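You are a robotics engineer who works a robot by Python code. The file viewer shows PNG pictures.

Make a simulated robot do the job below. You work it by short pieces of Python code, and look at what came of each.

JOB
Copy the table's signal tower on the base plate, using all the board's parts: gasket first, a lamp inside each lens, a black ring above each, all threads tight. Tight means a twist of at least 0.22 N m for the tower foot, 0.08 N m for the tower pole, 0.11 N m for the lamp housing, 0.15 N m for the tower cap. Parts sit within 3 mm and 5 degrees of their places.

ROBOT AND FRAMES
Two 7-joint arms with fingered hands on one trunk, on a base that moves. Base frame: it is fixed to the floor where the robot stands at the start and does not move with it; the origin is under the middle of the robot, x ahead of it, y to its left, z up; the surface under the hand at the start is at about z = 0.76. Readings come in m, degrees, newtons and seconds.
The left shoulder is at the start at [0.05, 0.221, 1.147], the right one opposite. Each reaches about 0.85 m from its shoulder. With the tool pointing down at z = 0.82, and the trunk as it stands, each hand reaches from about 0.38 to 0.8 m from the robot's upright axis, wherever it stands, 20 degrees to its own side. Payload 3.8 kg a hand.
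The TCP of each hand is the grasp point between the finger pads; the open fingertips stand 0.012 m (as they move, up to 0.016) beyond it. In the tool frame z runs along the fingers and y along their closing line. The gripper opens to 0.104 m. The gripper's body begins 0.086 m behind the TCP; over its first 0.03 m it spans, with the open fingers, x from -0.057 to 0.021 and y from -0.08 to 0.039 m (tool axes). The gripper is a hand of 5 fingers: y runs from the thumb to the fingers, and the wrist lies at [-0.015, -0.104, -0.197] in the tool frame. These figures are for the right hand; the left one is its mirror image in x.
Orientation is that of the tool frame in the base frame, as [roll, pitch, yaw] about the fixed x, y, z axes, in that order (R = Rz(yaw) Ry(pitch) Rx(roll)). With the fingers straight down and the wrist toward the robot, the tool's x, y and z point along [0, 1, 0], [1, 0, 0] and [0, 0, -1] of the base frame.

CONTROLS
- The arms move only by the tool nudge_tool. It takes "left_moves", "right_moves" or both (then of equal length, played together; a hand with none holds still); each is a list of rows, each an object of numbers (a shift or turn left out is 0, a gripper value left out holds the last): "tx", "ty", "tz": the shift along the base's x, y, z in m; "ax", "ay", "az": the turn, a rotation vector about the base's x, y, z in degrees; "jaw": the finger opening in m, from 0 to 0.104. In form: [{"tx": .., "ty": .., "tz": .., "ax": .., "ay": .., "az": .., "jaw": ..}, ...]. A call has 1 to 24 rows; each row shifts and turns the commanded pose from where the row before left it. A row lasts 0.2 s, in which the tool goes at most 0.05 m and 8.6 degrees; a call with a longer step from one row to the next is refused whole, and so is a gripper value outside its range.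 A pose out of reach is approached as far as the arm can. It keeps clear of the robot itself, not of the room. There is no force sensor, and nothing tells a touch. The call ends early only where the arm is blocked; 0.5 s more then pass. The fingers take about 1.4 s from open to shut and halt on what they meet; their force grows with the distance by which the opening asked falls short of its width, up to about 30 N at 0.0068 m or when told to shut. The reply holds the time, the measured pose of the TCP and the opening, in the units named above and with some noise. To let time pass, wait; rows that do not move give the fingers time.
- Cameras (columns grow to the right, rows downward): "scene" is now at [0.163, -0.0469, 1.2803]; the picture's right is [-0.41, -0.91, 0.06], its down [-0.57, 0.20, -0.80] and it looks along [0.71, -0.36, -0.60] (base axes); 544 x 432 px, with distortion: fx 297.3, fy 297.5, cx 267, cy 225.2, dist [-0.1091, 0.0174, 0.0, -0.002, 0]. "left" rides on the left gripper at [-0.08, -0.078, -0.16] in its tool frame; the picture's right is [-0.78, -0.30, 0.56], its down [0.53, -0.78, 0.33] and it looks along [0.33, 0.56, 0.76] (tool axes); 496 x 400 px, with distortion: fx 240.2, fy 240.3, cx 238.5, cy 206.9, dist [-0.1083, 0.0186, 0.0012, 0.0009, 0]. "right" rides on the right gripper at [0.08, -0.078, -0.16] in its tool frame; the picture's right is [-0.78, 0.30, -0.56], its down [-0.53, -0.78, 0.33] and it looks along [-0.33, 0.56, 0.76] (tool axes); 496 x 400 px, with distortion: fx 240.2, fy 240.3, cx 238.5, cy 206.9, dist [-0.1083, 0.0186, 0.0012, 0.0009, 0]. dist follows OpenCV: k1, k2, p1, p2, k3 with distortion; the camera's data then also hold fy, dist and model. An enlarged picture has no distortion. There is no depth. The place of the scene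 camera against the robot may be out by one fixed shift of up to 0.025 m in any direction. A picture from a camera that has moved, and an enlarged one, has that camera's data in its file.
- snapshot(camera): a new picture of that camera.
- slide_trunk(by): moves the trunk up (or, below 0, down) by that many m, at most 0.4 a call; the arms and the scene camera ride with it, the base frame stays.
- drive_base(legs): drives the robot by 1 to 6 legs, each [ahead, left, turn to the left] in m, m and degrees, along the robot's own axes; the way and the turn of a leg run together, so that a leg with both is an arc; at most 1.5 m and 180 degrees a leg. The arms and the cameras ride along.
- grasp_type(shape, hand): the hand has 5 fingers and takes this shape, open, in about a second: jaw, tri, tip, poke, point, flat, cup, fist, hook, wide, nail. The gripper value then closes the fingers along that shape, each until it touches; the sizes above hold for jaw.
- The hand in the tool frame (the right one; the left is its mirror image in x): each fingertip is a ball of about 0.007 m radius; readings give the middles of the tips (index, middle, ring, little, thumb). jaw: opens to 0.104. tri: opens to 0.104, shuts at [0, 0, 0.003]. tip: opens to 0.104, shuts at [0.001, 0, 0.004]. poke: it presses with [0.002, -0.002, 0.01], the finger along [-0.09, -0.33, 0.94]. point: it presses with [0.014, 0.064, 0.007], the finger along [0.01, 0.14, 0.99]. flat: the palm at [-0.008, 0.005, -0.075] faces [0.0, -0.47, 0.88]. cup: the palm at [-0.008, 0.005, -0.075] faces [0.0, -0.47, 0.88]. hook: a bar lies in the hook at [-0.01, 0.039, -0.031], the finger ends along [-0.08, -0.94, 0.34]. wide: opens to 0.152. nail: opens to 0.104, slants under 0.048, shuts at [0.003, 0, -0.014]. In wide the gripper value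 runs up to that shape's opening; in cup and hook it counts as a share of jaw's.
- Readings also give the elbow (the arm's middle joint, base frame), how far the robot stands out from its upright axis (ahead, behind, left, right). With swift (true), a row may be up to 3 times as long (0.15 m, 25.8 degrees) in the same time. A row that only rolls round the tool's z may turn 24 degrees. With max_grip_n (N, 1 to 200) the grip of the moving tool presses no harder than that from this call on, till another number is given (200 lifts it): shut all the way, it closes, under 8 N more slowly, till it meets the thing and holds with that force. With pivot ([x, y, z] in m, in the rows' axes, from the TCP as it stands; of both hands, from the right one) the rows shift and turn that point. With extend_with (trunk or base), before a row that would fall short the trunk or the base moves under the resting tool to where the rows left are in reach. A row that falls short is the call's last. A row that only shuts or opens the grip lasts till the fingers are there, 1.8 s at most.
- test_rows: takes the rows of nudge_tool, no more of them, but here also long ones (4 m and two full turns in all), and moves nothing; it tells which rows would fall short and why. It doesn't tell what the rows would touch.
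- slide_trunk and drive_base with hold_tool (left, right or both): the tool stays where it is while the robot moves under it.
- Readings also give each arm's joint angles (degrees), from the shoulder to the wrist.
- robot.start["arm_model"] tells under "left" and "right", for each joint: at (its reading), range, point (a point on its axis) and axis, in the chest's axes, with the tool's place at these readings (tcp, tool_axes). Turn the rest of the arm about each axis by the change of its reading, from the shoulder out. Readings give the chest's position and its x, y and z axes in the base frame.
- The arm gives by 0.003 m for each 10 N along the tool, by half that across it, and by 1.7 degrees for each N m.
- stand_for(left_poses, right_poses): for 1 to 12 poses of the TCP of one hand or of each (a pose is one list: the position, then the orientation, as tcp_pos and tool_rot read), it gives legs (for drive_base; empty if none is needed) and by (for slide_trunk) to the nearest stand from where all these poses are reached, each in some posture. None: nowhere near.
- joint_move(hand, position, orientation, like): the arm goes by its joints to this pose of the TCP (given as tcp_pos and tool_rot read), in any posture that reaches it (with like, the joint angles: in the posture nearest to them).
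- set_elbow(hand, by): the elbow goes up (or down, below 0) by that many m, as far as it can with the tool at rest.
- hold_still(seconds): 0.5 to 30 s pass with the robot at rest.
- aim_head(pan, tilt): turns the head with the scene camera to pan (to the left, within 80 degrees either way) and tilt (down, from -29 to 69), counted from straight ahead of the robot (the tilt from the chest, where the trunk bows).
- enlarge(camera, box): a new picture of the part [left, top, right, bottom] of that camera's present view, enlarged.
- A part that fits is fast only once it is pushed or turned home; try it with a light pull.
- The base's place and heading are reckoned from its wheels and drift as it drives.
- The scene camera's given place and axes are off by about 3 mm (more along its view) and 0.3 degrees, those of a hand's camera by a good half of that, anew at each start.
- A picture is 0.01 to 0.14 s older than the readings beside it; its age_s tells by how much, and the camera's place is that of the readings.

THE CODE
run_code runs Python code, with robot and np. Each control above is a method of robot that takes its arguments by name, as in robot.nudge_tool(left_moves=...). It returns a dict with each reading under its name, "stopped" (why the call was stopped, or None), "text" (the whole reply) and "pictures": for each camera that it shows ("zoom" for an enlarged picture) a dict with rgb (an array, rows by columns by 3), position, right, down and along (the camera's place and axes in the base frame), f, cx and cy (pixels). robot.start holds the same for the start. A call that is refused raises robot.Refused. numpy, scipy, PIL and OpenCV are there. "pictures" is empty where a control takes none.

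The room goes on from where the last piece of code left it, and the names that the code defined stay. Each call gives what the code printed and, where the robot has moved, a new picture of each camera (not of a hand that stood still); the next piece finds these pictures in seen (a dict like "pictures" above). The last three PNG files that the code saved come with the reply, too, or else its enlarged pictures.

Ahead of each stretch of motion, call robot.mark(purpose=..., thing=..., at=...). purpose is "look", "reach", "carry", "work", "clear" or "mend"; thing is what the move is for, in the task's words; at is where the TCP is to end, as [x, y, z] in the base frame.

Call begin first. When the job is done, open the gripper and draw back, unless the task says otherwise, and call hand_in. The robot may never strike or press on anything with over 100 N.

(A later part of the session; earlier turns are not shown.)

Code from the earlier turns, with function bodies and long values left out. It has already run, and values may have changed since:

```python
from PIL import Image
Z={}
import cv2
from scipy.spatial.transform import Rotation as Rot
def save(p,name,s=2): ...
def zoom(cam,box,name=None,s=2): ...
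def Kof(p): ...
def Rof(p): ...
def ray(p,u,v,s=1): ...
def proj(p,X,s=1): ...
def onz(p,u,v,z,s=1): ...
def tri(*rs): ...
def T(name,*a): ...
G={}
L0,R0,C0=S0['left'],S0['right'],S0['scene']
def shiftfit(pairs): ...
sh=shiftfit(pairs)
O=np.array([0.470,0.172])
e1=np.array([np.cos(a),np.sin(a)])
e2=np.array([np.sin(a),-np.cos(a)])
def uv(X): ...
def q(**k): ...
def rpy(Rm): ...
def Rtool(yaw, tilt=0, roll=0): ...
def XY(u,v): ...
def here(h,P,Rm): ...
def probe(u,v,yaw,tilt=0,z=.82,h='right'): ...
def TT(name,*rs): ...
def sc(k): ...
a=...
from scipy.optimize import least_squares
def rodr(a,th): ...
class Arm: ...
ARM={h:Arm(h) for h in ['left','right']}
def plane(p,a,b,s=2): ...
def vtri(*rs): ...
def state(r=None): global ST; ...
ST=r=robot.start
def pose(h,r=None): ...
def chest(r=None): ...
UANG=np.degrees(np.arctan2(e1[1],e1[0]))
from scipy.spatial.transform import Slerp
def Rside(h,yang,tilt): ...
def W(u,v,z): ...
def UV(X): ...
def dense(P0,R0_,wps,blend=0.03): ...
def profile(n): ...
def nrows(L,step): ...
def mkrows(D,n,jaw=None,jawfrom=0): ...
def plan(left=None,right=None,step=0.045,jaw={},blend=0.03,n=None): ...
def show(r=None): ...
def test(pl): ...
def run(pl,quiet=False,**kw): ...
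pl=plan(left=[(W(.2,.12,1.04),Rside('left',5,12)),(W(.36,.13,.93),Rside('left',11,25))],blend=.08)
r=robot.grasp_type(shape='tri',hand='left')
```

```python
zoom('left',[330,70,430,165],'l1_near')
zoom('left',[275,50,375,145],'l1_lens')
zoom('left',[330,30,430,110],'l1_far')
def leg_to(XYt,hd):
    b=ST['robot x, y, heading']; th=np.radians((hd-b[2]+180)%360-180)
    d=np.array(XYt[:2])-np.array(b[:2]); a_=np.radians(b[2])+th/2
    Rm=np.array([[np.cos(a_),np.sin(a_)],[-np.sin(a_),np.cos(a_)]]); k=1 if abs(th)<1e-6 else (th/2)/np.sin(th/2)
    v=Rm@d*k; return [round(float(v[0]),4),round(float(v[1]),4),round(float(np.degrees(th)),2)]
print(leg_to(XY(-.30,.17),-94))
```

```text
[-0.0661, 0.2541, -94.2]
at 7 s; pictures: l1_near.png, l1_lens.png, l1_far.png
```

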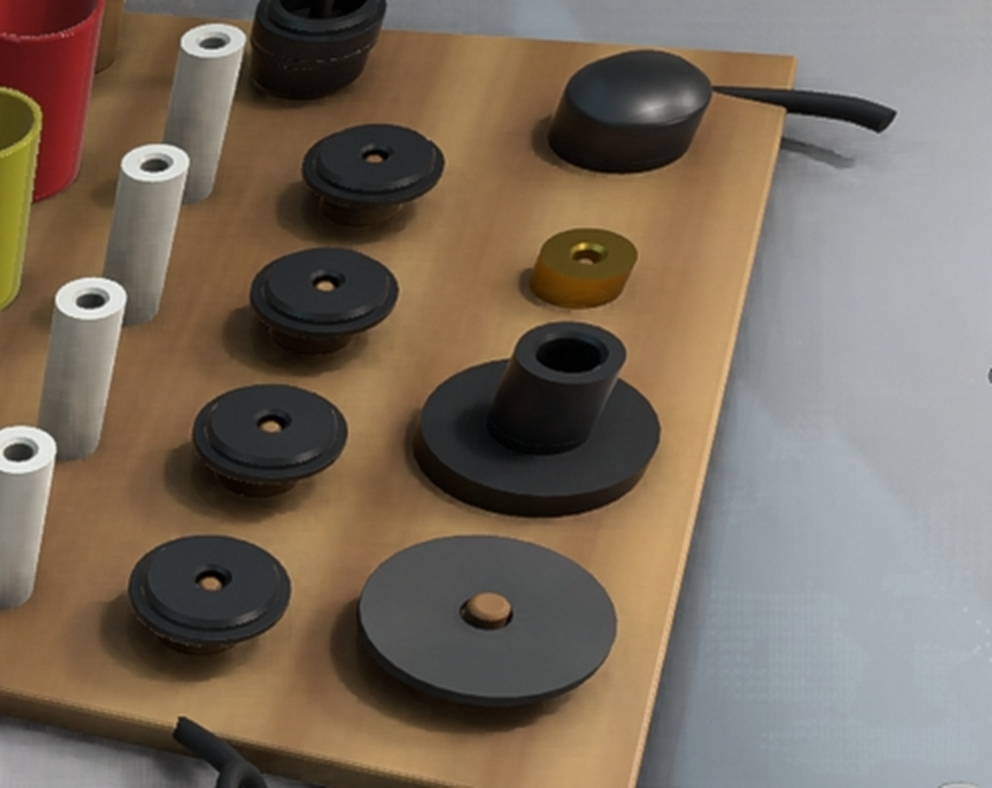

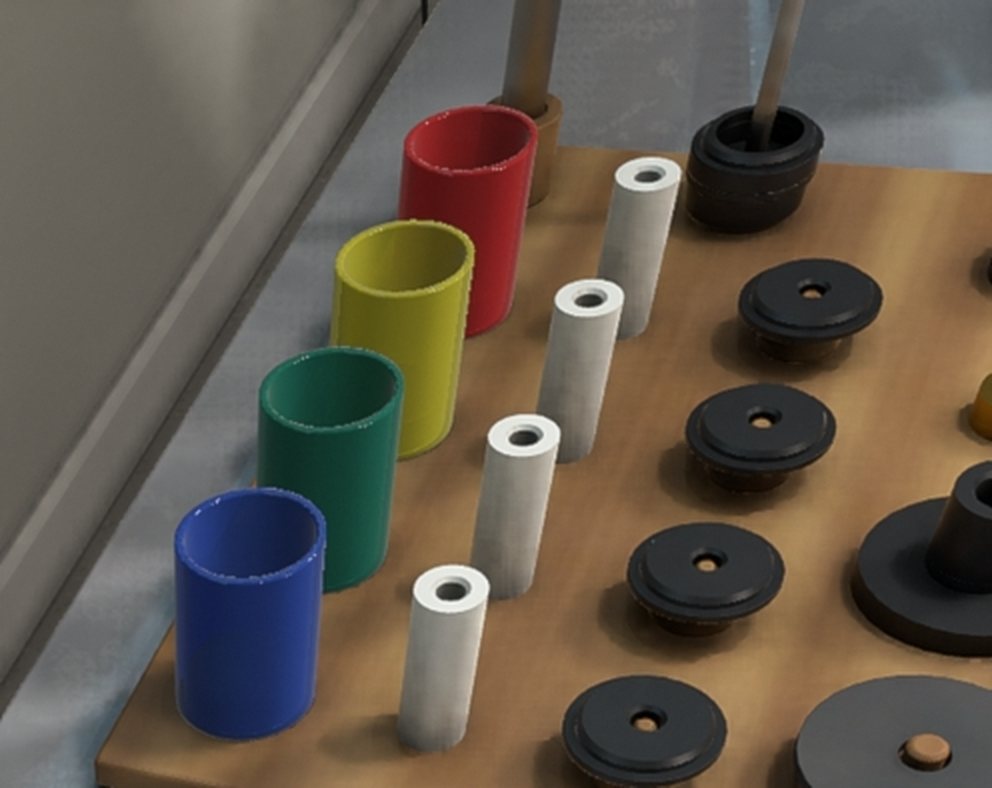

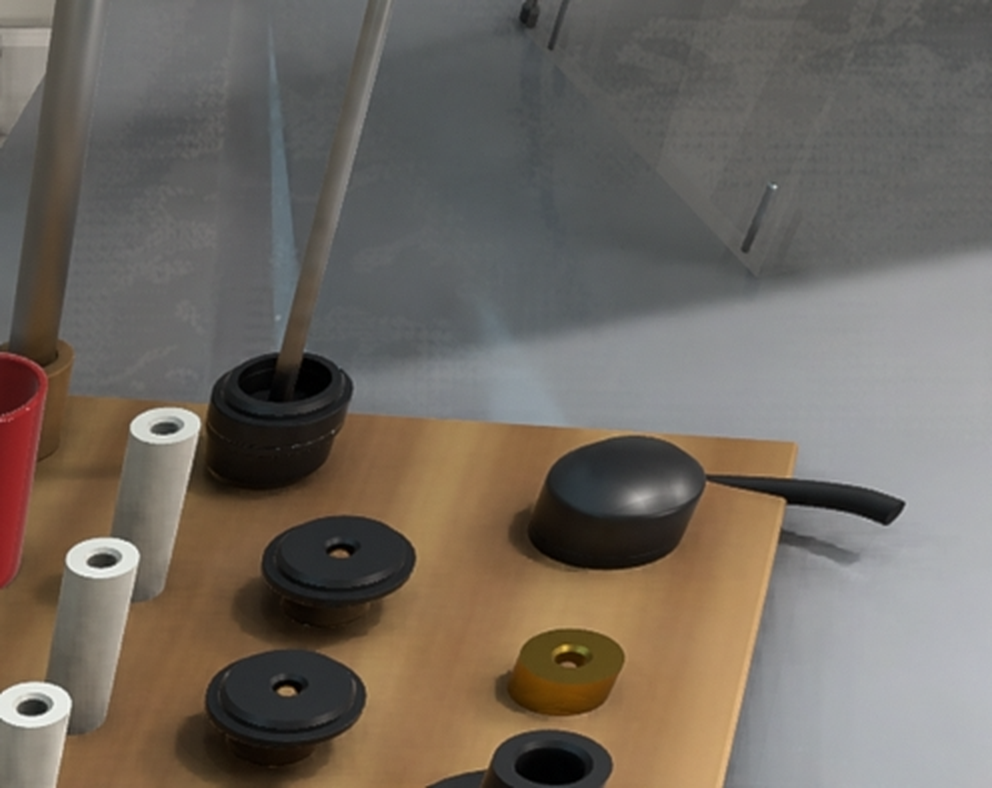

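```python
def T(name,*a):
    X,e=tri(*[ray(Z[k],u,v,2) for k,u,v in a]); print(name,UV(X),e); G[name]=X; return X
T('gasketpeg',('l_b1',719,258),('r_b1',247,457),('l1_near',488,606))
T('foot',('l_b1',720,37),('r_b1',487,376),('l1_near',571,353))
T('ring1',('l_b1',491,368),('r_b1',104,238),('l1_near',211,577))
T('ring2',('l_b1',500,236),('r_b1',282,212),('l1_near',272,419))
T('ring3',('l_b1',507,109),('r_b1',441,192),('l1_near',326,279))
T('ring4',('r_b1',585,174),('l1_near',375,153))
T('brass',('r_b1',616,384),('l1_near',589,253))
T('lamp1',('l_b1',305,362),('r_b2',306,471),('l1_lens',451,589))
T('lamp2',('l_b1',317,232),('r_b2',487,463),('l1_lens',524,436))
T('lamp3',('l_b1',331,107),('r_b2',649,455),('l1_lens',589,299))
T('lamp4',('r_b2',795,448),('l1_lens',648,175))
T('blue',('l_b1',145,415),('r_b2',217,269),('l1_lens',251,535))
T('green',('l_b1',161,288),('r_b2',405,271),('l1_lens',332,389))
T('yellow',('l_b1',177,168),('r_b2',573,274),('l1_lens',405,258))
T('red',('l_b1',193,53),('r_b2',722,276),('l1_lens',470,139))
T('housing',('r_b3',338,647),('l1_far',287,377))
T('bcorner_far',('r_b1',902,462),('l1_far',797,442))
def width(k,X,u1,v1,u2,v2):
    o,d1=ray(Z[k],u1,v1,2);_,d2=ray(Z[k],u2,v2,2);return np.linalg.norm(np.cross(X-o,d1))+np.linalg.norm(np.cross(X-o,d2))
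def dz(k,z,a,b): return np.linalg.norm(onz(Z[k],*a,z,2)-onz(Z[k],*b,z,2))
print('gasket',dz('l1_near',.783,(358,614),(617,620)),'hole',dz('l1_near',.783,(461,612),(513,612)),'foot',dz('l1_near',.78,(420,428),(661,432)),'boss',dz('l1_near',.803,(516,351),(626,355)),'bore',dz('l1_near',.803,(536,352),(607,354)))
print('ring',dz('l1_near',.786,(128,589),(291,592)),'hole',dz('l1_near',.789,(193,577),(231,577)),'brass',dz('l1_near',.783,(539,252),(637,254)),'cap',dz('l1_near',.787,(563,92),(713,95)))
print('lamp',dz('l1_lens',.818,(413,588),(489,590)),dz('l1_lens',.818,(436,589),(467,589)),'lens',dz('l1_lens',.825,(176,534),(326,537)),dz('l1_lens',.825,(184,534),(318,537)))
print('housing',dz('l1_far',.8,(210,392),(352,392)),dz('l1_far',.802,(239,377),(334,377)),'rod',width('l1_far',G['housing']+[0,0,.05],325,200,345,203),'pole',width('l1_far',G['poletop']-[0,0,.1],22,200,74,204))
```

```text
gasketpeg [0.6822 0.2272 0.7837] [0.9, 1.9, 1.1]
foot [0.7543 0.2277 0.8007] [0.6, 1.2, 1.2]
ring1 [0.6723 0.167  0.7867] [1.1, 1.9, 1.0]
ring2 [0.7314 0.1673 0.7877] [0.7, 1.5, 1.3]
ring3 [0.7911 0.1674 0.788 ] [0.9, 1.6, 1.3]
ring4 [0.853  0.1669 0.7864] [1.3, 1.3]
brass [0.8262 0.2272 0.7806] [1.1, 1.1]
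lamp1 [0.6705 0.1174 0.8158] [0.9, 1.6, 1.1]
lamp2 [0.7303 0.1174 0.8158] [0.8, 1.7, 1.1]
lamp3 [0.7891 0.118  0.8166] [0.9, 1.6, 1.3]
lamp4 [0.8507 0.1172 0.8153] [1.3, 1.3]
blue [0.6689 0.0685 0.8234] [0.8, 1.6, 1.2]
green [0.7286 0.0684 0.8236] [0.7, 1.5, 1.1]
yellow [0.7888 0.0684 0.8234] [0.7, 1.4, 1.1]
red [0.8472 0.0689 0.8242] [1.0, 1.5, 1.4]
housing [0.9121 0.1384 0.7965] [2.2, 2.2]
bcorner_far [0.9438 0.2663 0.772 ] [1.4, 1.4]
gasket 0.054333040472185165 hole 0.01096250239040275 foot 0.05399857084312188 boss 0.02341043702521806 bore 0.015109710500191697
ring 0.03692784603662506 hole 0.008572149744394145 brass 0.023066406884216444 cap 0.03689638804558785
lamp 0.017180661111288624 0.0069867298401011715 lens 0.03605779143040409 0.032228654055477035
housing 0.035846888313789405 0.023962802686249157 rod 0.009288057321344311 pole 0.019568852067140447
at 7 s; pictures: none, as the robot has not moved
```

```python
robot.mark(purpose='reach',thing='gasket',at=[0.9067,-0.3963,0.785])
r=robot.drive_base(legs=[leg_to(XY(-.30,.17),-94)],hold_tool='left'); state(r); show(); print(r['text'][:300])
r=robot.aim_head(pan=58,tilt=38); state(r)
```

```text
left uvz [0.3649 0.1413 0.9289] rot [-179.9, 24.8, 100.2] gap 0.1024 q [63.8, 79.2, -59.6, 108.7, 40.6, -78.1, 116.8] elbow [ 0.033  -0.1203  1.1137]
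right uvz [-0.1452  0.8173  1.0879] rot [179.9, 0.0, 24.8] gap 0.1036 q [32.8, 102.7, -6.8, 115.3, 93.4, -67.3, 25.3] elbow [-0.5584  0.7021  1.2153]
t 19.5 base uv [-0.3388  0.2459] hd -65.1 chest [0.0585, 0.1471, 1.1509] pitch 8.2 trunk [-0.224, 0.232] out [0.582, 0.388, 0.571, 0.577] stopped stopped in leg 1: the robot was blocked (the scanner: something stands in an arm's way); the commanded pose is now the measured one
time: 19.5
left_tcp_pos: [0.694, -0.1488, 0.9289]
left_tool_rot: [-179.9, 24.8, 100.2]
left_finger_gap: 0.1024
left_shape: tri
left_fingertips: [[-0.0081, 0.0581, 0.0036], [0.0095, 0.0591, 0.0037], [0.0245, -0.0065, -0.0548], [0.0358, -0.009, -0.0609], [0.0008, -0.0601, 0.0026]]
left_joint angles: [
at 22 s; pictures: scene, right, left
```

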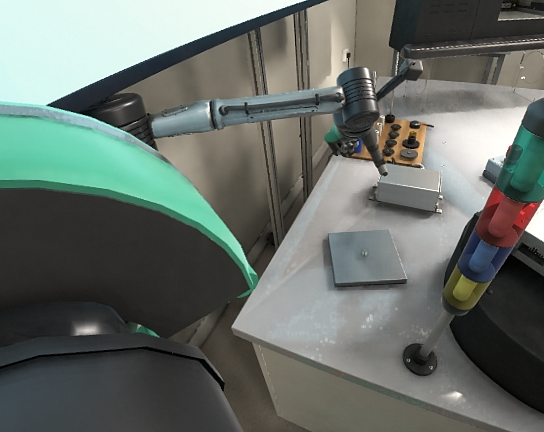

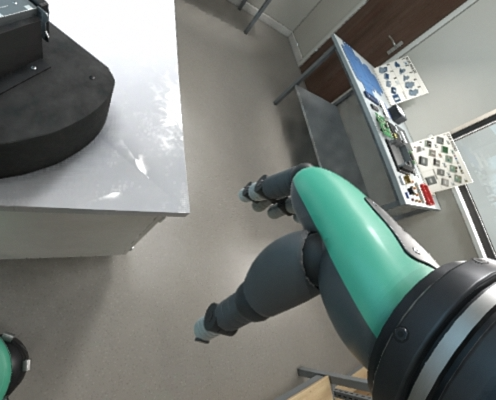

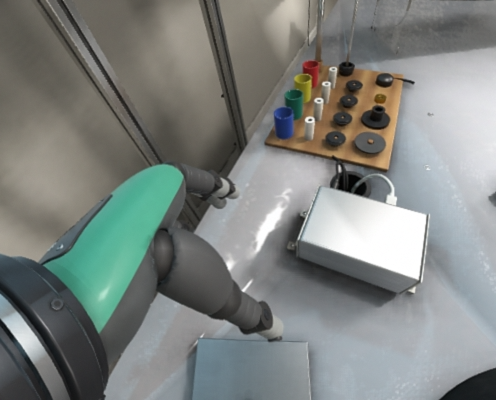

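```python
zoom('right',[80,180,220,290],'r_corner')
zoom('left',[265,45,410,165],'l2_board')
zoom('right',[0,290,140,400],'r_base')
print(seen['right']['position'],UV(seen['right']['position']))
```

```text
[-0.0666 -0.32    1.2498] [-0.1709  0.7077  1.2498]
at 22 s; pictures: r_corner.png, l2_board.png, r_base.png
```

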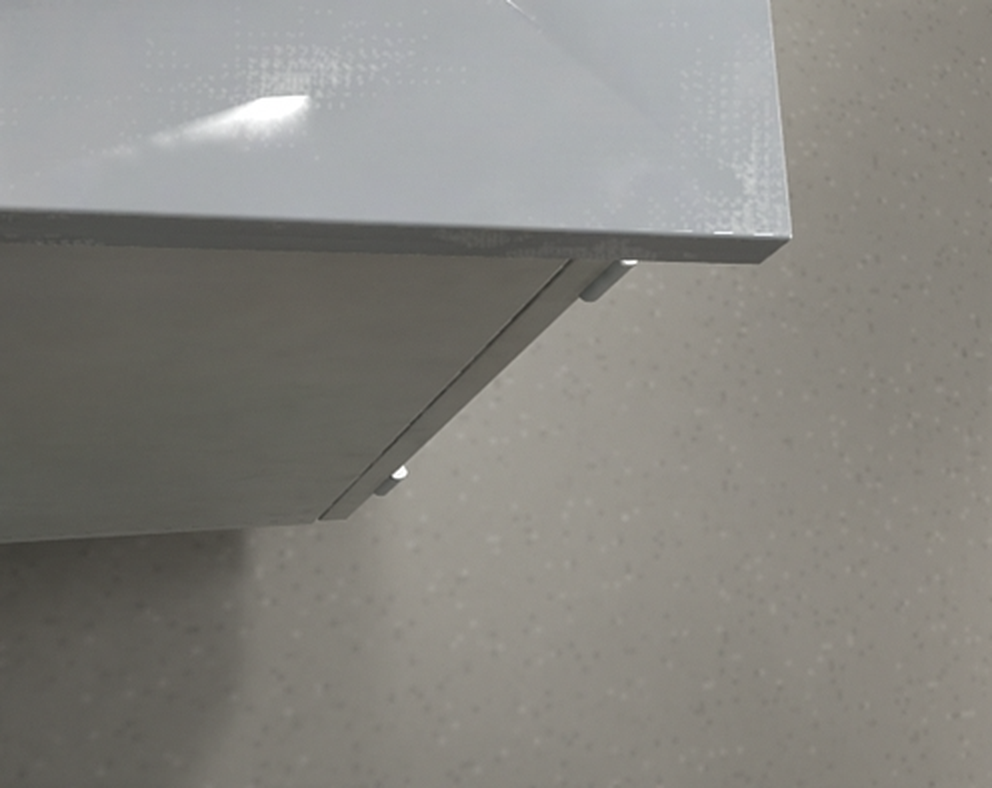

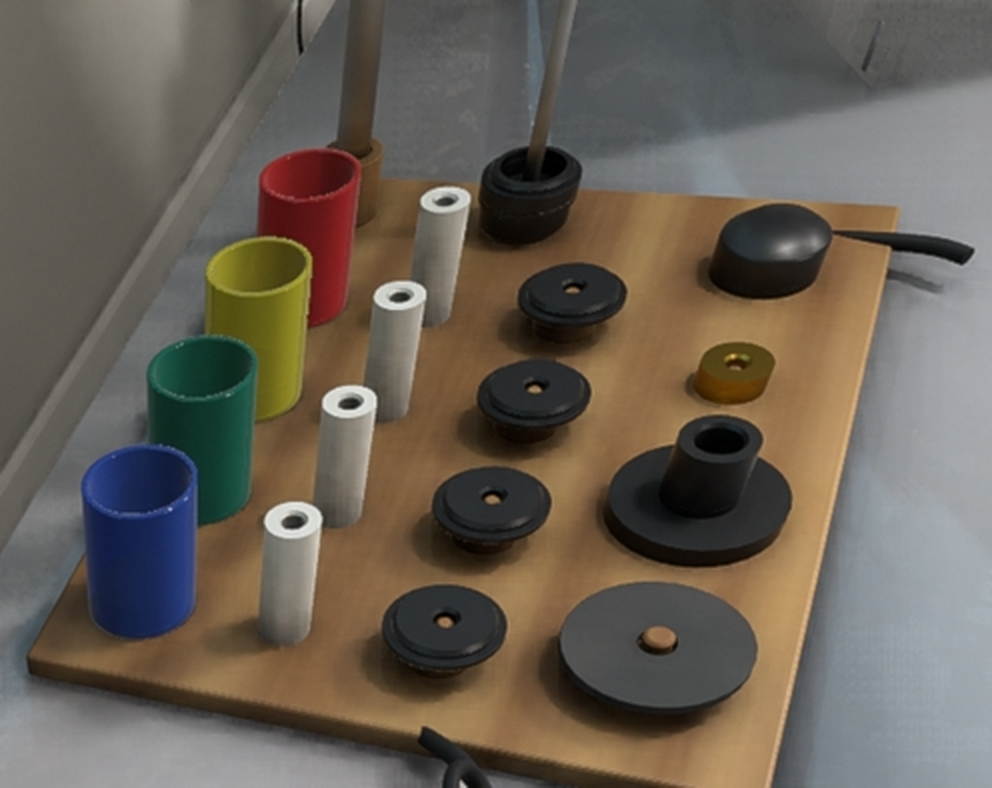

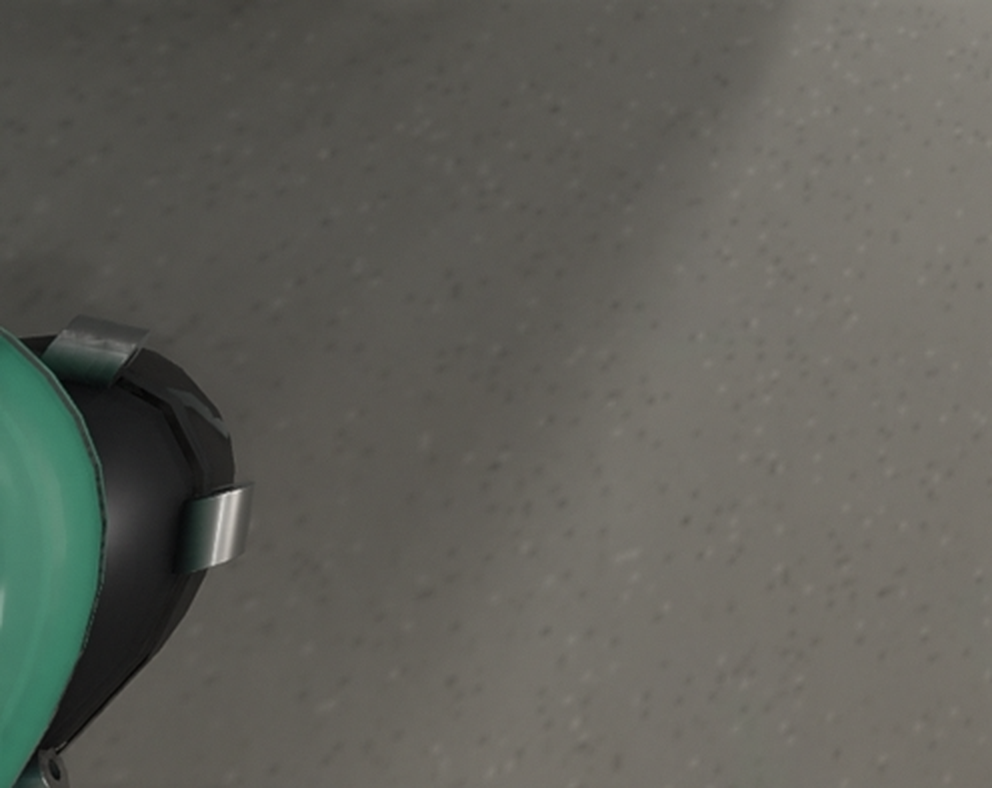

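```python
PU={k:UV(v) for k,v in G.items()}
PU['tcorner']=np.array([0,0,.76]); PU['model']=np.array([.0589,.3213,.765])
PU['pc1']=UV(np.array([0.6496,-0.0626,0.7724]));PU['pc2']=UV(np.array([0.6237,-0.1986,0.7737]));PU['pc3']=UV(np.array([0.4885,-0.1737,0.7726]));PU['pc4']=PU['pc1']+PU['pc3']-PU['pc2']
O0=O.copy();UANG0=UANG
def setframe(o,ang):
    global O,e1,e2,UANG
    O=np.array(o,float);UANG=ang;a_=np.radians(ang);e1=np.array([np.cos(a_),np.sin(a_)]);e2=np.array([np.sin(a_),-np.cos(a_)])
def reloc(obs,apply=True,wang=0.0):
    # obs: (picture, col, row, name or uvz), 2x pixel coordinates
    x0=np.r_[O,UANG]
    def f(x):
        a_=np.radians(x[2]);f1=np.array([np.cos(a_),np.sin(a_)]);f2=np.array([np.sin(a_),-np.cos(a_)]);out=[]
        for p,c,r_,n in obs:
            p=Z[p] if isinstance(p,str) else p
            U=PU[n] if isinstance(n,str) else np.array(n); X=np.r_[x[:2]+f1*U[0]+f2*U[1],U[2]]
            o,d=ray(p,c,r_,2); out+=list(np.cross(X-o,d)*1000)
        return np.r_[out,wang*(x[2]-x0[2])]
    s=least_squares(f,x0,x_scale=[.001,.001,.1]); res=np.linalg.norm(s.fun[:-1].reshape(-1,3),axis=1)
    b=np.array(ST['robot x, y, heading'][:2]); u0=uv(b)
    setframe(s.x[:2],s.x[2]); print('base uv',u0,'->',uv(b),'dang',round(s.x[2]-x0[2],2),'res mm',res.round(1))
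    if not apply: setframe(x0[:2],x0[2])
k='l2_board'
reloc([(k,658,636,'gasketpeg'),(k,719,436,'foot'),(k,446,616,'ring1'),(k,493,493,'ring2'),(k,536,383,'ring3'),(k,573,285,'ring4'),(k,293,520,'lamp1'),(k,349,402,'lamp2'),(k,399,296,'lamp3'),(k,444,201,'lamp4'),(k,140,478,'blue'),(k,203,365,'green'),(k,260,265,'yellow'),(k,310,174,'red'),(k,737,361,'brass')])
p=Z['r_corner']; print('corner',UV(onz(p,791,238,.76,2)))
b=np.array(ST['robot x, y, heading']);
def body(X):
    b=np.array(ST['robot x, y, heading']);a_=np.radians(b[2]);d=np.array(X[:2])-b[:2];return np.array([d[0]*np.cos(a_)+d[1]*np.sin(a_),-d[0]*np.sin(a_)+d[1]*np.cos(a_),X[2]])
print('panel edge xy',[UV(onz(p,*q_,z,2)) for q_,z in [((348,518),.1),((348,518),.05),((348,518),0),((598,260),.7),((598,260),.65),((598,260),.6)]])
for z in [.05,.1,.15]: print(z,body(onz(Z['r_base'],250,500,z,2)),body(onz(Z['r_base'],140,335,z,2)))
for z in [.2,.3]: print(z,body(onz(Z['r_base'],104,510,z,2)))
```

```text
base uv [-0.3388  0.2459] -> [-0.3431  0.2469] dang 0.41 res mm [0.5 0.7 0.5 0.2 0.3 0.7 0.5 0.3 0.5 0.2 0.6 0.5 0.1 0.4 0.6]
corner [-0.0089  0.9378  0.76  ]
panel edge xy [array([0.0132, 0.9102, 0.1   ]), array([0.0215, 0.9189, 0.05  ]), array([0.0298, 0.9276, 0.    ]), array([0.0009, 0.8895, 0.7   ]), array([0.0172, 0.9059, 0.65  ]), array([0.0335, 0.9222, 0.6   ])]
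0.05 [ 0.151  -0.2778  0.05  ] [ 0.2073 -0.1771  0.05  ]
0.1 [ 0.1606 -0.279   0.1   ] [ 0.2146 -0.1826  0.1   ]
0.15 [ 0.1703 -0.2803  0.15  ] [ 0.2219 -0.1881  0.15  ]
0.2 [ 0.1631 -0.2297  0.2   ]
0.3 [ 0.184  -0.2372  0.3   ]
at 22 s; pictures: none, as the robot has not moved
```

```python
robot.mark(purpose='reach',thing='gasket',at=list(W(.682,.227,.785)))
r=robot.slide_trunk(by=-0.224,hold_tool='left'); state(r); show()
Pc,Rc=chest(); 
for h in ARM:
    p_,r_,PP,AA=ARM[h].fk(ST[h+'_joint angles'],True); print(h,'shoulder body',body(Pc+Rc@PP[1]),UV(Pc+Rc@PP[1]),'tcp err',Pc+Rc@p_-pose(h)[0])
print('chest body',body(Pc))
```

```text
left uvz [0.3626 0.1478 0.9299] rot [180.0, 24.9, 100.1] gap 0.1024 q [111.8, 80.5, -36.8, 112.9, 59.7, -115.2, 94.2] elbow [ 0.112  -0.0684  0.883 ]
right uvz [-0.1538  0.8177  0.8651] rot [179.8, -0.1, 24.8] gap 0.1036 q [86.6, 122.9, -28.2, 126.2, 112.7, -67.6, 18.3] elbow [-0.5505  0.6718  0.9729]
t 26.1 base uv [-0.3431  0.2469] hd -65.1 chest [0.1025, 0.05, 0.89] pitch 30.9 trunk [0.0, 0.456] out [0.582, 0.388, 0.576, 0.548] stopped None
left shoulder body [0.1528 0.2223 0.8698] [-0.0965  0.1377  0.8698] tcp err [-0.0014  0.0005  0.0017]
right shoulder body [ 0.1523 -0.2199  0.8698] [-0.3287  0.514   0.8698] tcp err [-0.0017  0.0004  0.0024]
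chest body [0.1184 0.0012 0.89  ]
at 26 s; pictures: scene, right
```

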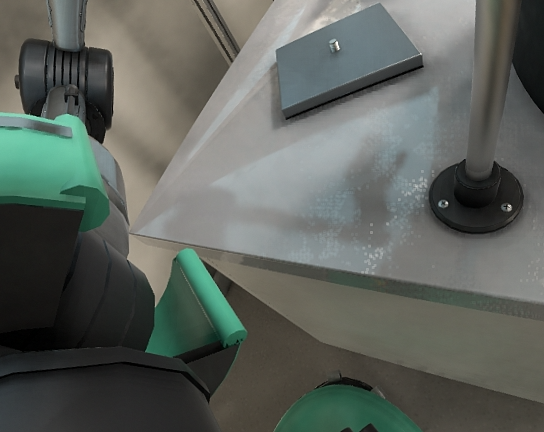

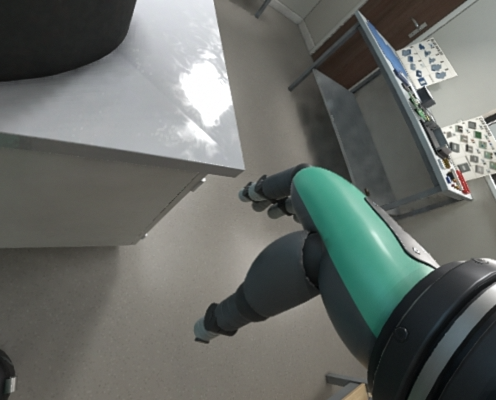

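```python
zoom('scene',[260,320,440,432],'s_base')
p=Z['s_base']; print({a:b for a,b in p.items() if a!='rgb'})
S2=seen['scene']; Z['s2']=S2
# scene shift from stud and model screws
print('stud px',proj(S2,W(*PU['stud'])), 'corner px',proj(S2,W(0,0,.76)))
zoom('scene',[265,0,435,125],'s_plate2')
```

```text
{'position': array([ 0.2445, -0.0412,  0.9581]), 'right': array([-0.1767, -0.8829, -0.4351]), 'down': array([-0.7607,  0.403 , -0.5088]), 'along': array([ 0.6246,  0.2411, -0.7428]), 'f': 813.6, 'cx': 19.1, 'cy': -225.9, 'age_s': 0.024}
stud px [[341.0769  52.5803]] corner px [[144.0533 236.0567]]
at 26 s; pictures: s_base.png, s_plate2.png
```

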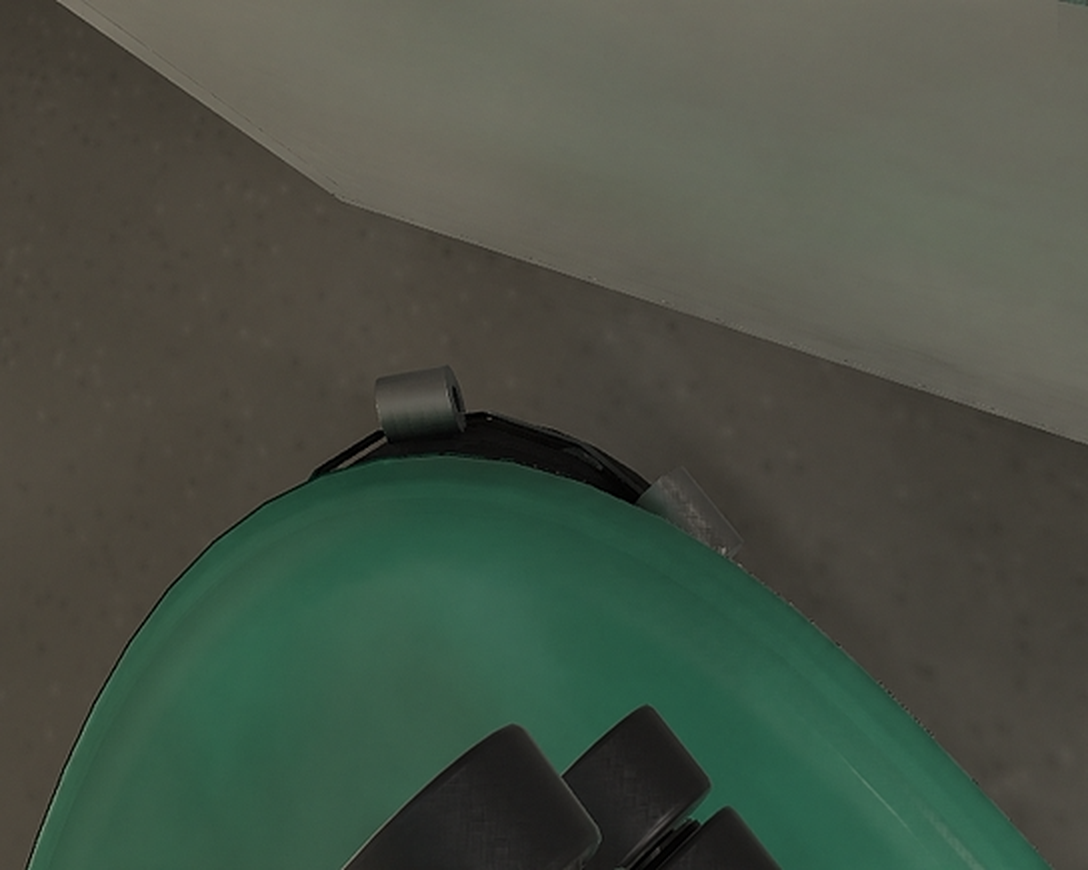

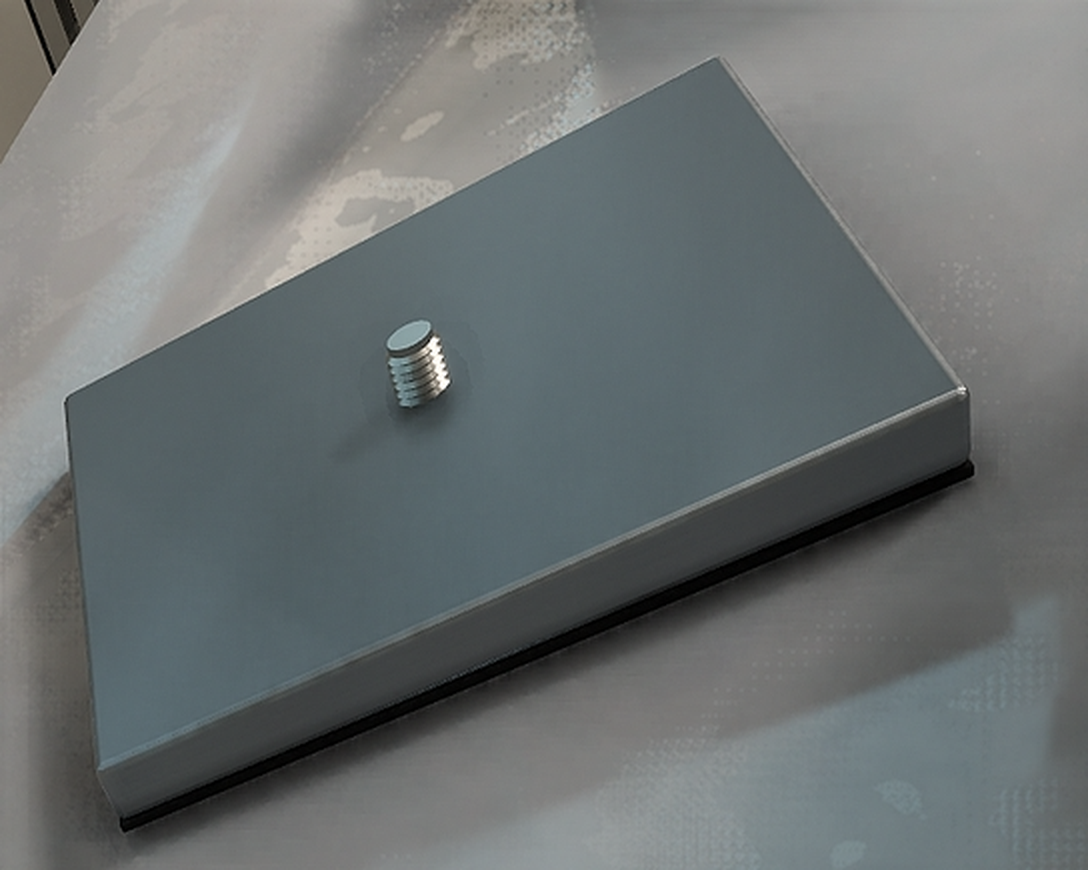

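```python
p=Z['s_plate2']
pairs=[(ray(p,410,334,2),W(*PU['stud'])),(ray(p,67,397,2),W(*PU['pc1'])),(ray(p,720,57,2),W(*PU['pc2'])),(ray(p,966,388,2),W(*PU['pc3'])),(ray(p,100,769,2),W(*PU['pc4'])),(ray(S2,130,234,1),W(0,0,.76))]
sh2=shiftfit(pairs);print('shift',sh2,[round(np.linalg.norm(np.cross(X-o-sh2,d))*1000,1) for (o,d),X in pairs])
print('in cam axes now',Rof(p).T@sh2,'start',Rof(C0).T@sh)
pb=dict(Z['s_base']);pb['position']=pb['position']+sh2
for z in [0.0,.05,.1]: print('panel',z,UV(onz(pb,342,200,z,2)),UV(onz(pb,1085,443,z,2)))
for z in [.08,.1,.12]: print('wheel',z,[body(onz(pb,*q_,z,2))[:2] for q_ in [(378,378),(450,366),(485,413),(684,467),(742,540)]],UV(onz(pb,450,366,z,2)))
for z in [.15,.2,.25]: print('body',z,[body(onz(pb,*q_,z,2))[:2] for q_ in [(28,865),(110,670),(215,540),(400,457),(640,505),(850,650),(1045,865)]])
```

```text
shift [ 0.0028 -0.0055 -0.018 ] [np.float64(0.1), np.float64(0.9), np.float64(0.7), np.float64(0.7), np.float64(1.1), np.float64(2.5)]
in cam axes now [0.0122 0.0048 0.0138] start [0.0059 0.0123 0.0059]
panel 0.0 [ 0.0315 -0.0177  0.    ] [0.0302 0.335  0.    ]
panel 0.05 [ 0.0262 -0.0003  0.05  ] [0.025  0.3336 0.05  ]
panel 0.1 [0.0209 0.017  0.1   ] [0.0198 0.3322 0.1   ]
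wheel 0.08 [array([0.1461, 0.3215]), array([0.1766, 0.303 ]), array([0.1754, 0.2784]), array([0.228 , 0.2087]), array([0.2258, 0.1758])] [-0.0339  0.0814  0.08  ]
wheel 0.1 [array([0.1489, 0.3162]), array([0.1787, 0.2981]), array([0.1775, 0.2741]), array([0.2289, 0.206 ]), array([0.2268, 0.1738])] [-0.0347  0.0867  0.1   ]
wheel 0.12 [array([0.1517, 0.3109]), array([0.1809, 0.2932]), array([0.1797, 0.2698]), array([0.2298, 0.2032]), array([0.2277, 0.1718])] [-0.0354  0.092   0.12  ]
body 0.15 [array([-0.0864,  0.2638]), array([-0.0145,  0.295 ]), array([0.0553, 0.3026]), array([0.1425, 0.2743]), array([0.2078, 0.2006]), array([0.2321, 0.1225]), array([0.2331, 0.0464])]
body 0.2 [array([-0.0641,  0.2529]), array([0.0033, 0.2822]), array([0.0687, 0.2892]), array([0.1503, 0.2627]), array([0.2115, 0.1937]), array([0.2344, 0.1205]), array([0.2352, 0.0492])]
body 0.25 [array([-0.0417,  0.242 ]), array([0.0212, 0.2693]), array([0.0821, 0.2759]), array([0.1582, 0.2512]), array([0.2153, 0.1869]), array([0.2366, 0.1186]), array([0.2374, 0.0521])]
at 26 s; pictures: none, as the robot has not moved
```

```python
robot.mark(purpose='reach',thing='gasket',at=list(W(.682,.227,.785)))
r=robot.grasp_type(shape='tip',hand='left'); state(r); print(r['left_fingertips'],r['left_finger_gap'])
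r=robot.aim_head(pan=45,tilt=0); state(r)
p=robot.snapshot(camera='scene')['pictures']['scene']; Z['s3']=p; save(p,'s3.png'); print(UV(p['position']))
```

```text
[[0.0005, 0.058, 0.0037], [0.0093, -0.0042, -0.0422], [0.0245, -0.0065, -0.0548], [0.0358, -0.009, -0.0609], [0.0008, -0.0601, 0.0026]] 0.1023
[-0.0257  0.3447  1.0104]
at 28 s; pictures: scene, s3.png
```

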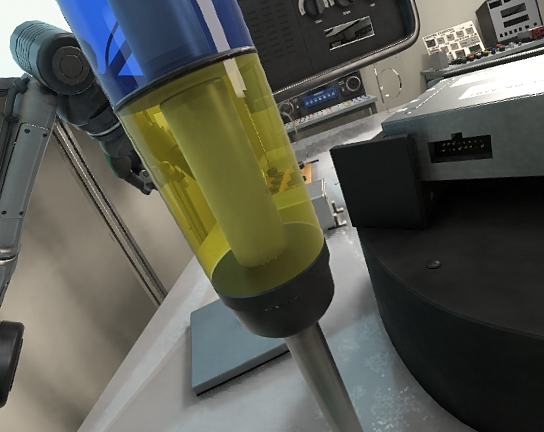

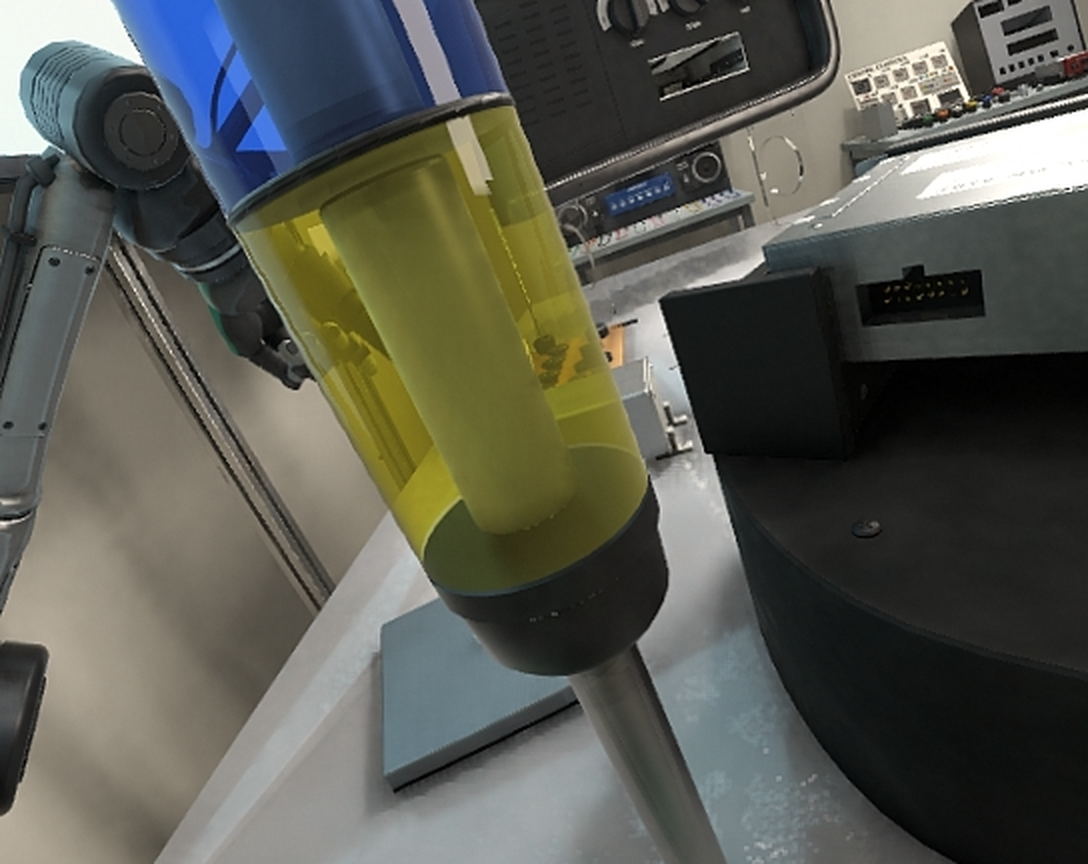

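```python
Pc,Rc=chest(); Pc0,Rc0=chest(robot.start)
data=[(C0['position'],Rof(C0),Pc0,Rc0),(Z['s_right']['position'],Rof(Z['s_right']),Pc0,Rc0),(Z['s_left']['position']-sh,Rof(Z['s_left']),Pc0,Rc0),(S2['position'],Rof(S2),Pc,Rc),(Z['s3']['position'],Rof(Z['s3']),Pc,Rc)]
A=[];b=[]
for p_,R_,pc,rc in data:
    A.append(np.hstack([np.eye(3),rc.T@R_]));b.append(rc.T@(p_-pc)); print(rc.T@(p_-pc),rc.T@R_[:,2])
x,res,_,_=np.linalg.lstsq(np.vstack(A),np.concatenate(b),rcond=None); print('pivot (chest)',x[:3],'cam offset (right,down,along)',x[3:],res)
print('pivot now',UV(Pc+Rc@x[:3]),body(Pc+Rc@x[:3]))
```

```text
[ 0.133 -0.047  0.149] [ 0.7919 -0.3622 -0.4916]
[ 0.0642 -0.1035  0.1382] [ 0.2535 -0.7787 -0.5739]
[0.1291 0.0455 0.1381] [ 0.7422  0.3455 -0.5743]
[0.0869 0.0906 0.1316] [ 0.419   0.6681 -0.6149]
[0.1121 0.0822 0.2076] [ 0.7059  0.7083 -0.    ]
pivot (chest) [0.0305 0.0001 0.1836] cam offset (right,down,along) [ 0.     -0.0248  0.1155] [0.]
pivot now [-0.1389  0.3713  1.0318] [0.2391 0.0011 1.0318]
at 28 s; pictures: none, as the robot has not moved
```

```python
robot.mark(purpose='look',thing='gap between trunk and table',at=list(pose('left')[0]))
r=robot.aim_head(pan=15,tilt=62); state(r)
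p=robot.snapshot(camera='scene')['pictures']['scene']; Z['s4']=p; save(p,'s4.png'); print(UV(p['position']),body(p['position'])); save(S2,'s2.png')
```

```text
[-0.1142  0.3628  0.9158] [0.2557 0.0213 0.9158]
at 30 s; pictures: scene, s4.png, s2.png
```

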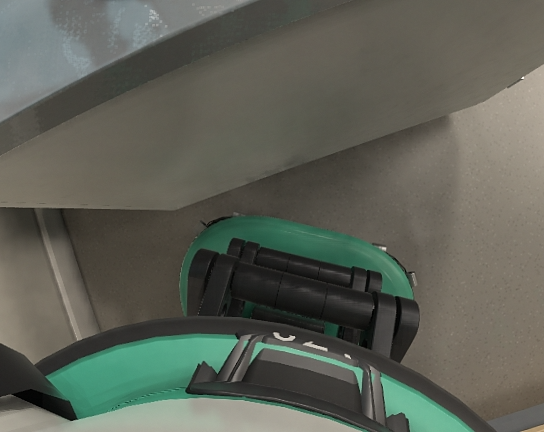

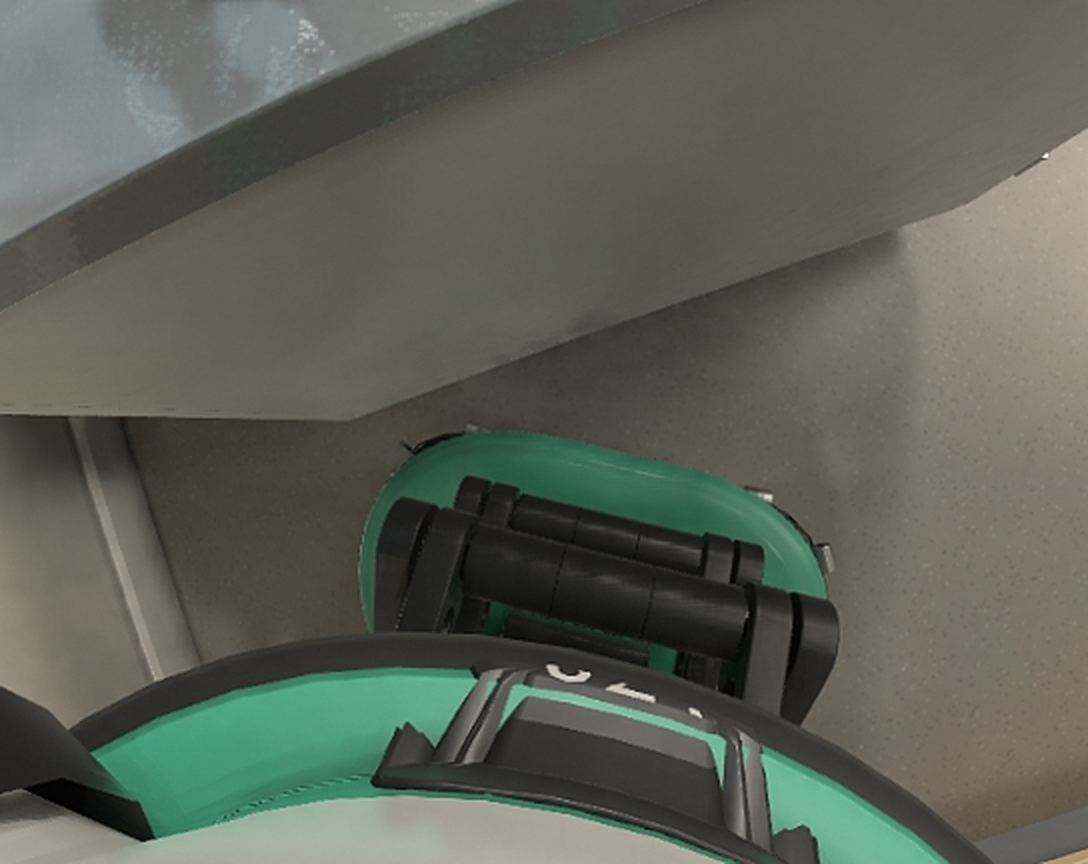

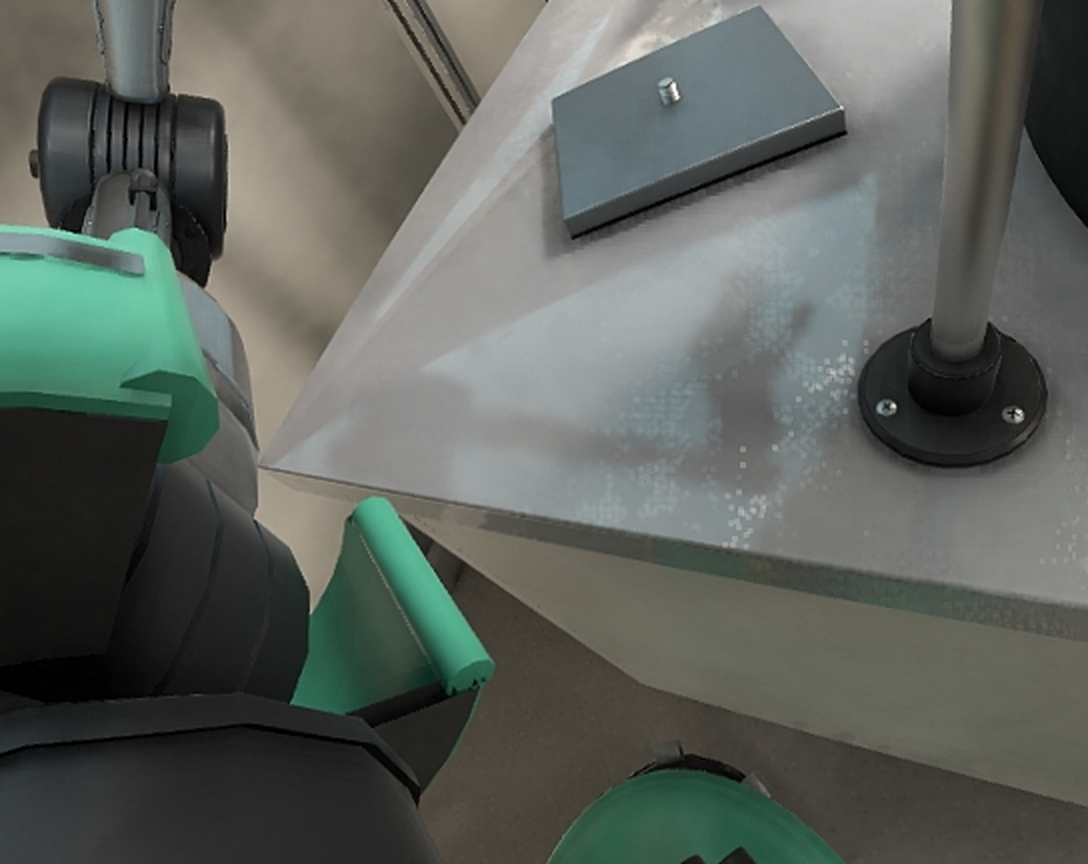

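```python
p=dict(Z['s4']);p['position']=p['position']+sh2
for nm,q_ in dict(chest=(520,633),chestL=(200,665),roll1=(610,545),roll2=(610,515),rollL=(410,497),basefront=(640,457)).items():
    print(nm,[body(onz(p,*q_,z,2)).round(3) for z in ([.84,.8,.76,.72] if 'chest' in nm else [.6,.5,.4,.3,.2])])
print('wall',UV(onz(p,125,425,0,2)),UV(onz(p,200,660,0,2)))
for z in [0.05,.1,.15]: print('cab corner',UV(onz(p,353,419,z,2)),UV(onz(p,968,204,z,2)))
print('table edge',UV(onz(p,0,245,.76,2)),UV(onz(p,480,12,.76,2)))
print('wheels',[body(onz(p,*q_,.1,2)).round(3) for q_ in [(400,440),(470,425),(770,490),(830,545),(834,570)]])
print('furniture behind',UV(onz(p,1000,850,0.1,2)),UV(onz(p,1000,850,0.5,2)))
p=dict(S2);p['position']=p['position']+sh2
for nm,q_ in dict(pauld_a=(372,497),pauld_b=(490,668),top=(215,410),sh=(308,610)).items():
    print(nm,[body(onz(p,*q_,z,2)).round(3) for z in [.9,.87,.84,.81,.78]])
```

```text
chest [array([0.24 , 0.026, 0.84 ]), array([0.225, 0.029, 0.8  ]), array([0.209, 0.032, 0.76 ]), array([0.194, 0.035, 0.72 ])]
chestL [array([0.226, 0.06 , 0.84 ]), array([0.201, 0.087, 0.8  ]), array([0.176, 0.114, 0.76 ]), array([0.151, 0.141, 0.72 ])]
roll1 [array([0.205, 0.01 , 0.6  ]), array([0.185, 0.006, 0.5  ]), array([0.166, 0.002, 0.4  ]), array([ 0.147, -0.002,  0.3  ]), array([ 0.128, -0.005,  0.2  ])]
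roll2 [array([0.219, 0.014, 0.6  ]), array([0.205, 0.011, 0.5  ]), array([0.191, 0.008, 0.4  ]), array([0.177, 0.005, 0.3  ]), array([0.162, 0.003, 0.2  ])]
rollL [array([0.204, 0.117, 0.6  ]), array([0.184, 0.148, 0.5  ]), array([0.165, 0.18 , 0.4  ]), array([0.145, 0.212, 0.3  ]), array([0.125, 0.244, 0.2  ])]
basefront [array([0.251, 0.006, 0.6  ]), array([0.248, 0.   , 0.5  ]), array([ 0.244, -0.005,  0.4  ]), array([ 0.24, -0.01,  0.3 ]), array([ 0.237, -0.016,  0.2  ])]
wall [ 0.1734 -0.4369 -0.    ] [-0.2624 -0.4398  0.    ]
cab corner [0.0309 0.0016 0.05  ] [0.0294 0.9401 0.05  ]
cab corner [0.0227 0.0231 0.1   ] [0.0212 0.9062 0.1   ]
cab corner [0.0144 0.0446 0.15  ] [0.0131 0.8723 0.15  ]
table edge [-0.0002  0.2164  0.76  ] [-0.0017  0.3689  0.76  ]
wheels [array([0.181, 0.307, 0.1  ]), array([0.223, 0.214, 0.1  ]), array([ 0.23 , -0.197,  0.1  ]), array([ 0.177, -0.292,  0.1  ]), array([ 0.146, -0.306,  0.1  ])]
furniture behind [-0.8483  0.705   0.1   ] [-0.4775  0.535   0.5   ]
pauld_a [array([0.254, 0.139, 0.9  ]), array([0.245, 0.174, 0.87 ]), array([0.236, 0.209, 0.84 ]), array([0.226, 0.244, 0.81 ]), array([0.217, 0.279, 0.78 ])]
pauld_b [array([0.255, 0.115, 0.9  ]), array([0.246, 0.132, 0.87 ]), array([0.238, 0.149, 0.84 ]), array([0.229, 0.166, 0.81 ]), array([0.22 , 0.184, 0.78 ])]
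top [array([0.241, 0.178, 0.9  ]), array([0.221, 0.242, 0.87 ]), array([0.201, 0.306, 0.84 ]), array([0.181, 0.371, 0.81 ]), array([0.161, 0.435, 0.78 ])]
sh [array([0.243, 0.133, 0.9  ]), array([0.225, 0.164, 0.87 ]), array([0.207, 0.195, 0.84 ]), array([0.189, 0.226, 0.81 ]), array([0.171, 0.256, 0.78 ])]
at 30 s; pictures: none, as the robot has not moved
```

```python
p=zoom('left',[130,140,320,350],'l_hand')
Pt,Rt=pose('left')
im=np.array(Image.open('l_hand.png'))
for t in ST['left_fingertips']:
    c=proj(p,Pt+Rt@np.array(t),2)[0]; cv2.circle(im,(int(c[0]),int(c[1])),5,(255,0,0),-1)
for x,col in [(.010,(255,255,0)),(.026,(0,255,255))]:
    for y in [-.01,0,.01,.02,.03]:
        for z in [-.04,-.03,-.02,-.01]:
            c=proj(p,Pt+Rt@np.array([x,y,z]),2)[0]; cv2.circle(im,(int(c[0]),int(c[1])),2,col,-1)
Image.fromarray(im).save('l_hand_o.png')
```

```text
at 30 s; pictures: l_hand.png, l_hand_o.png
```

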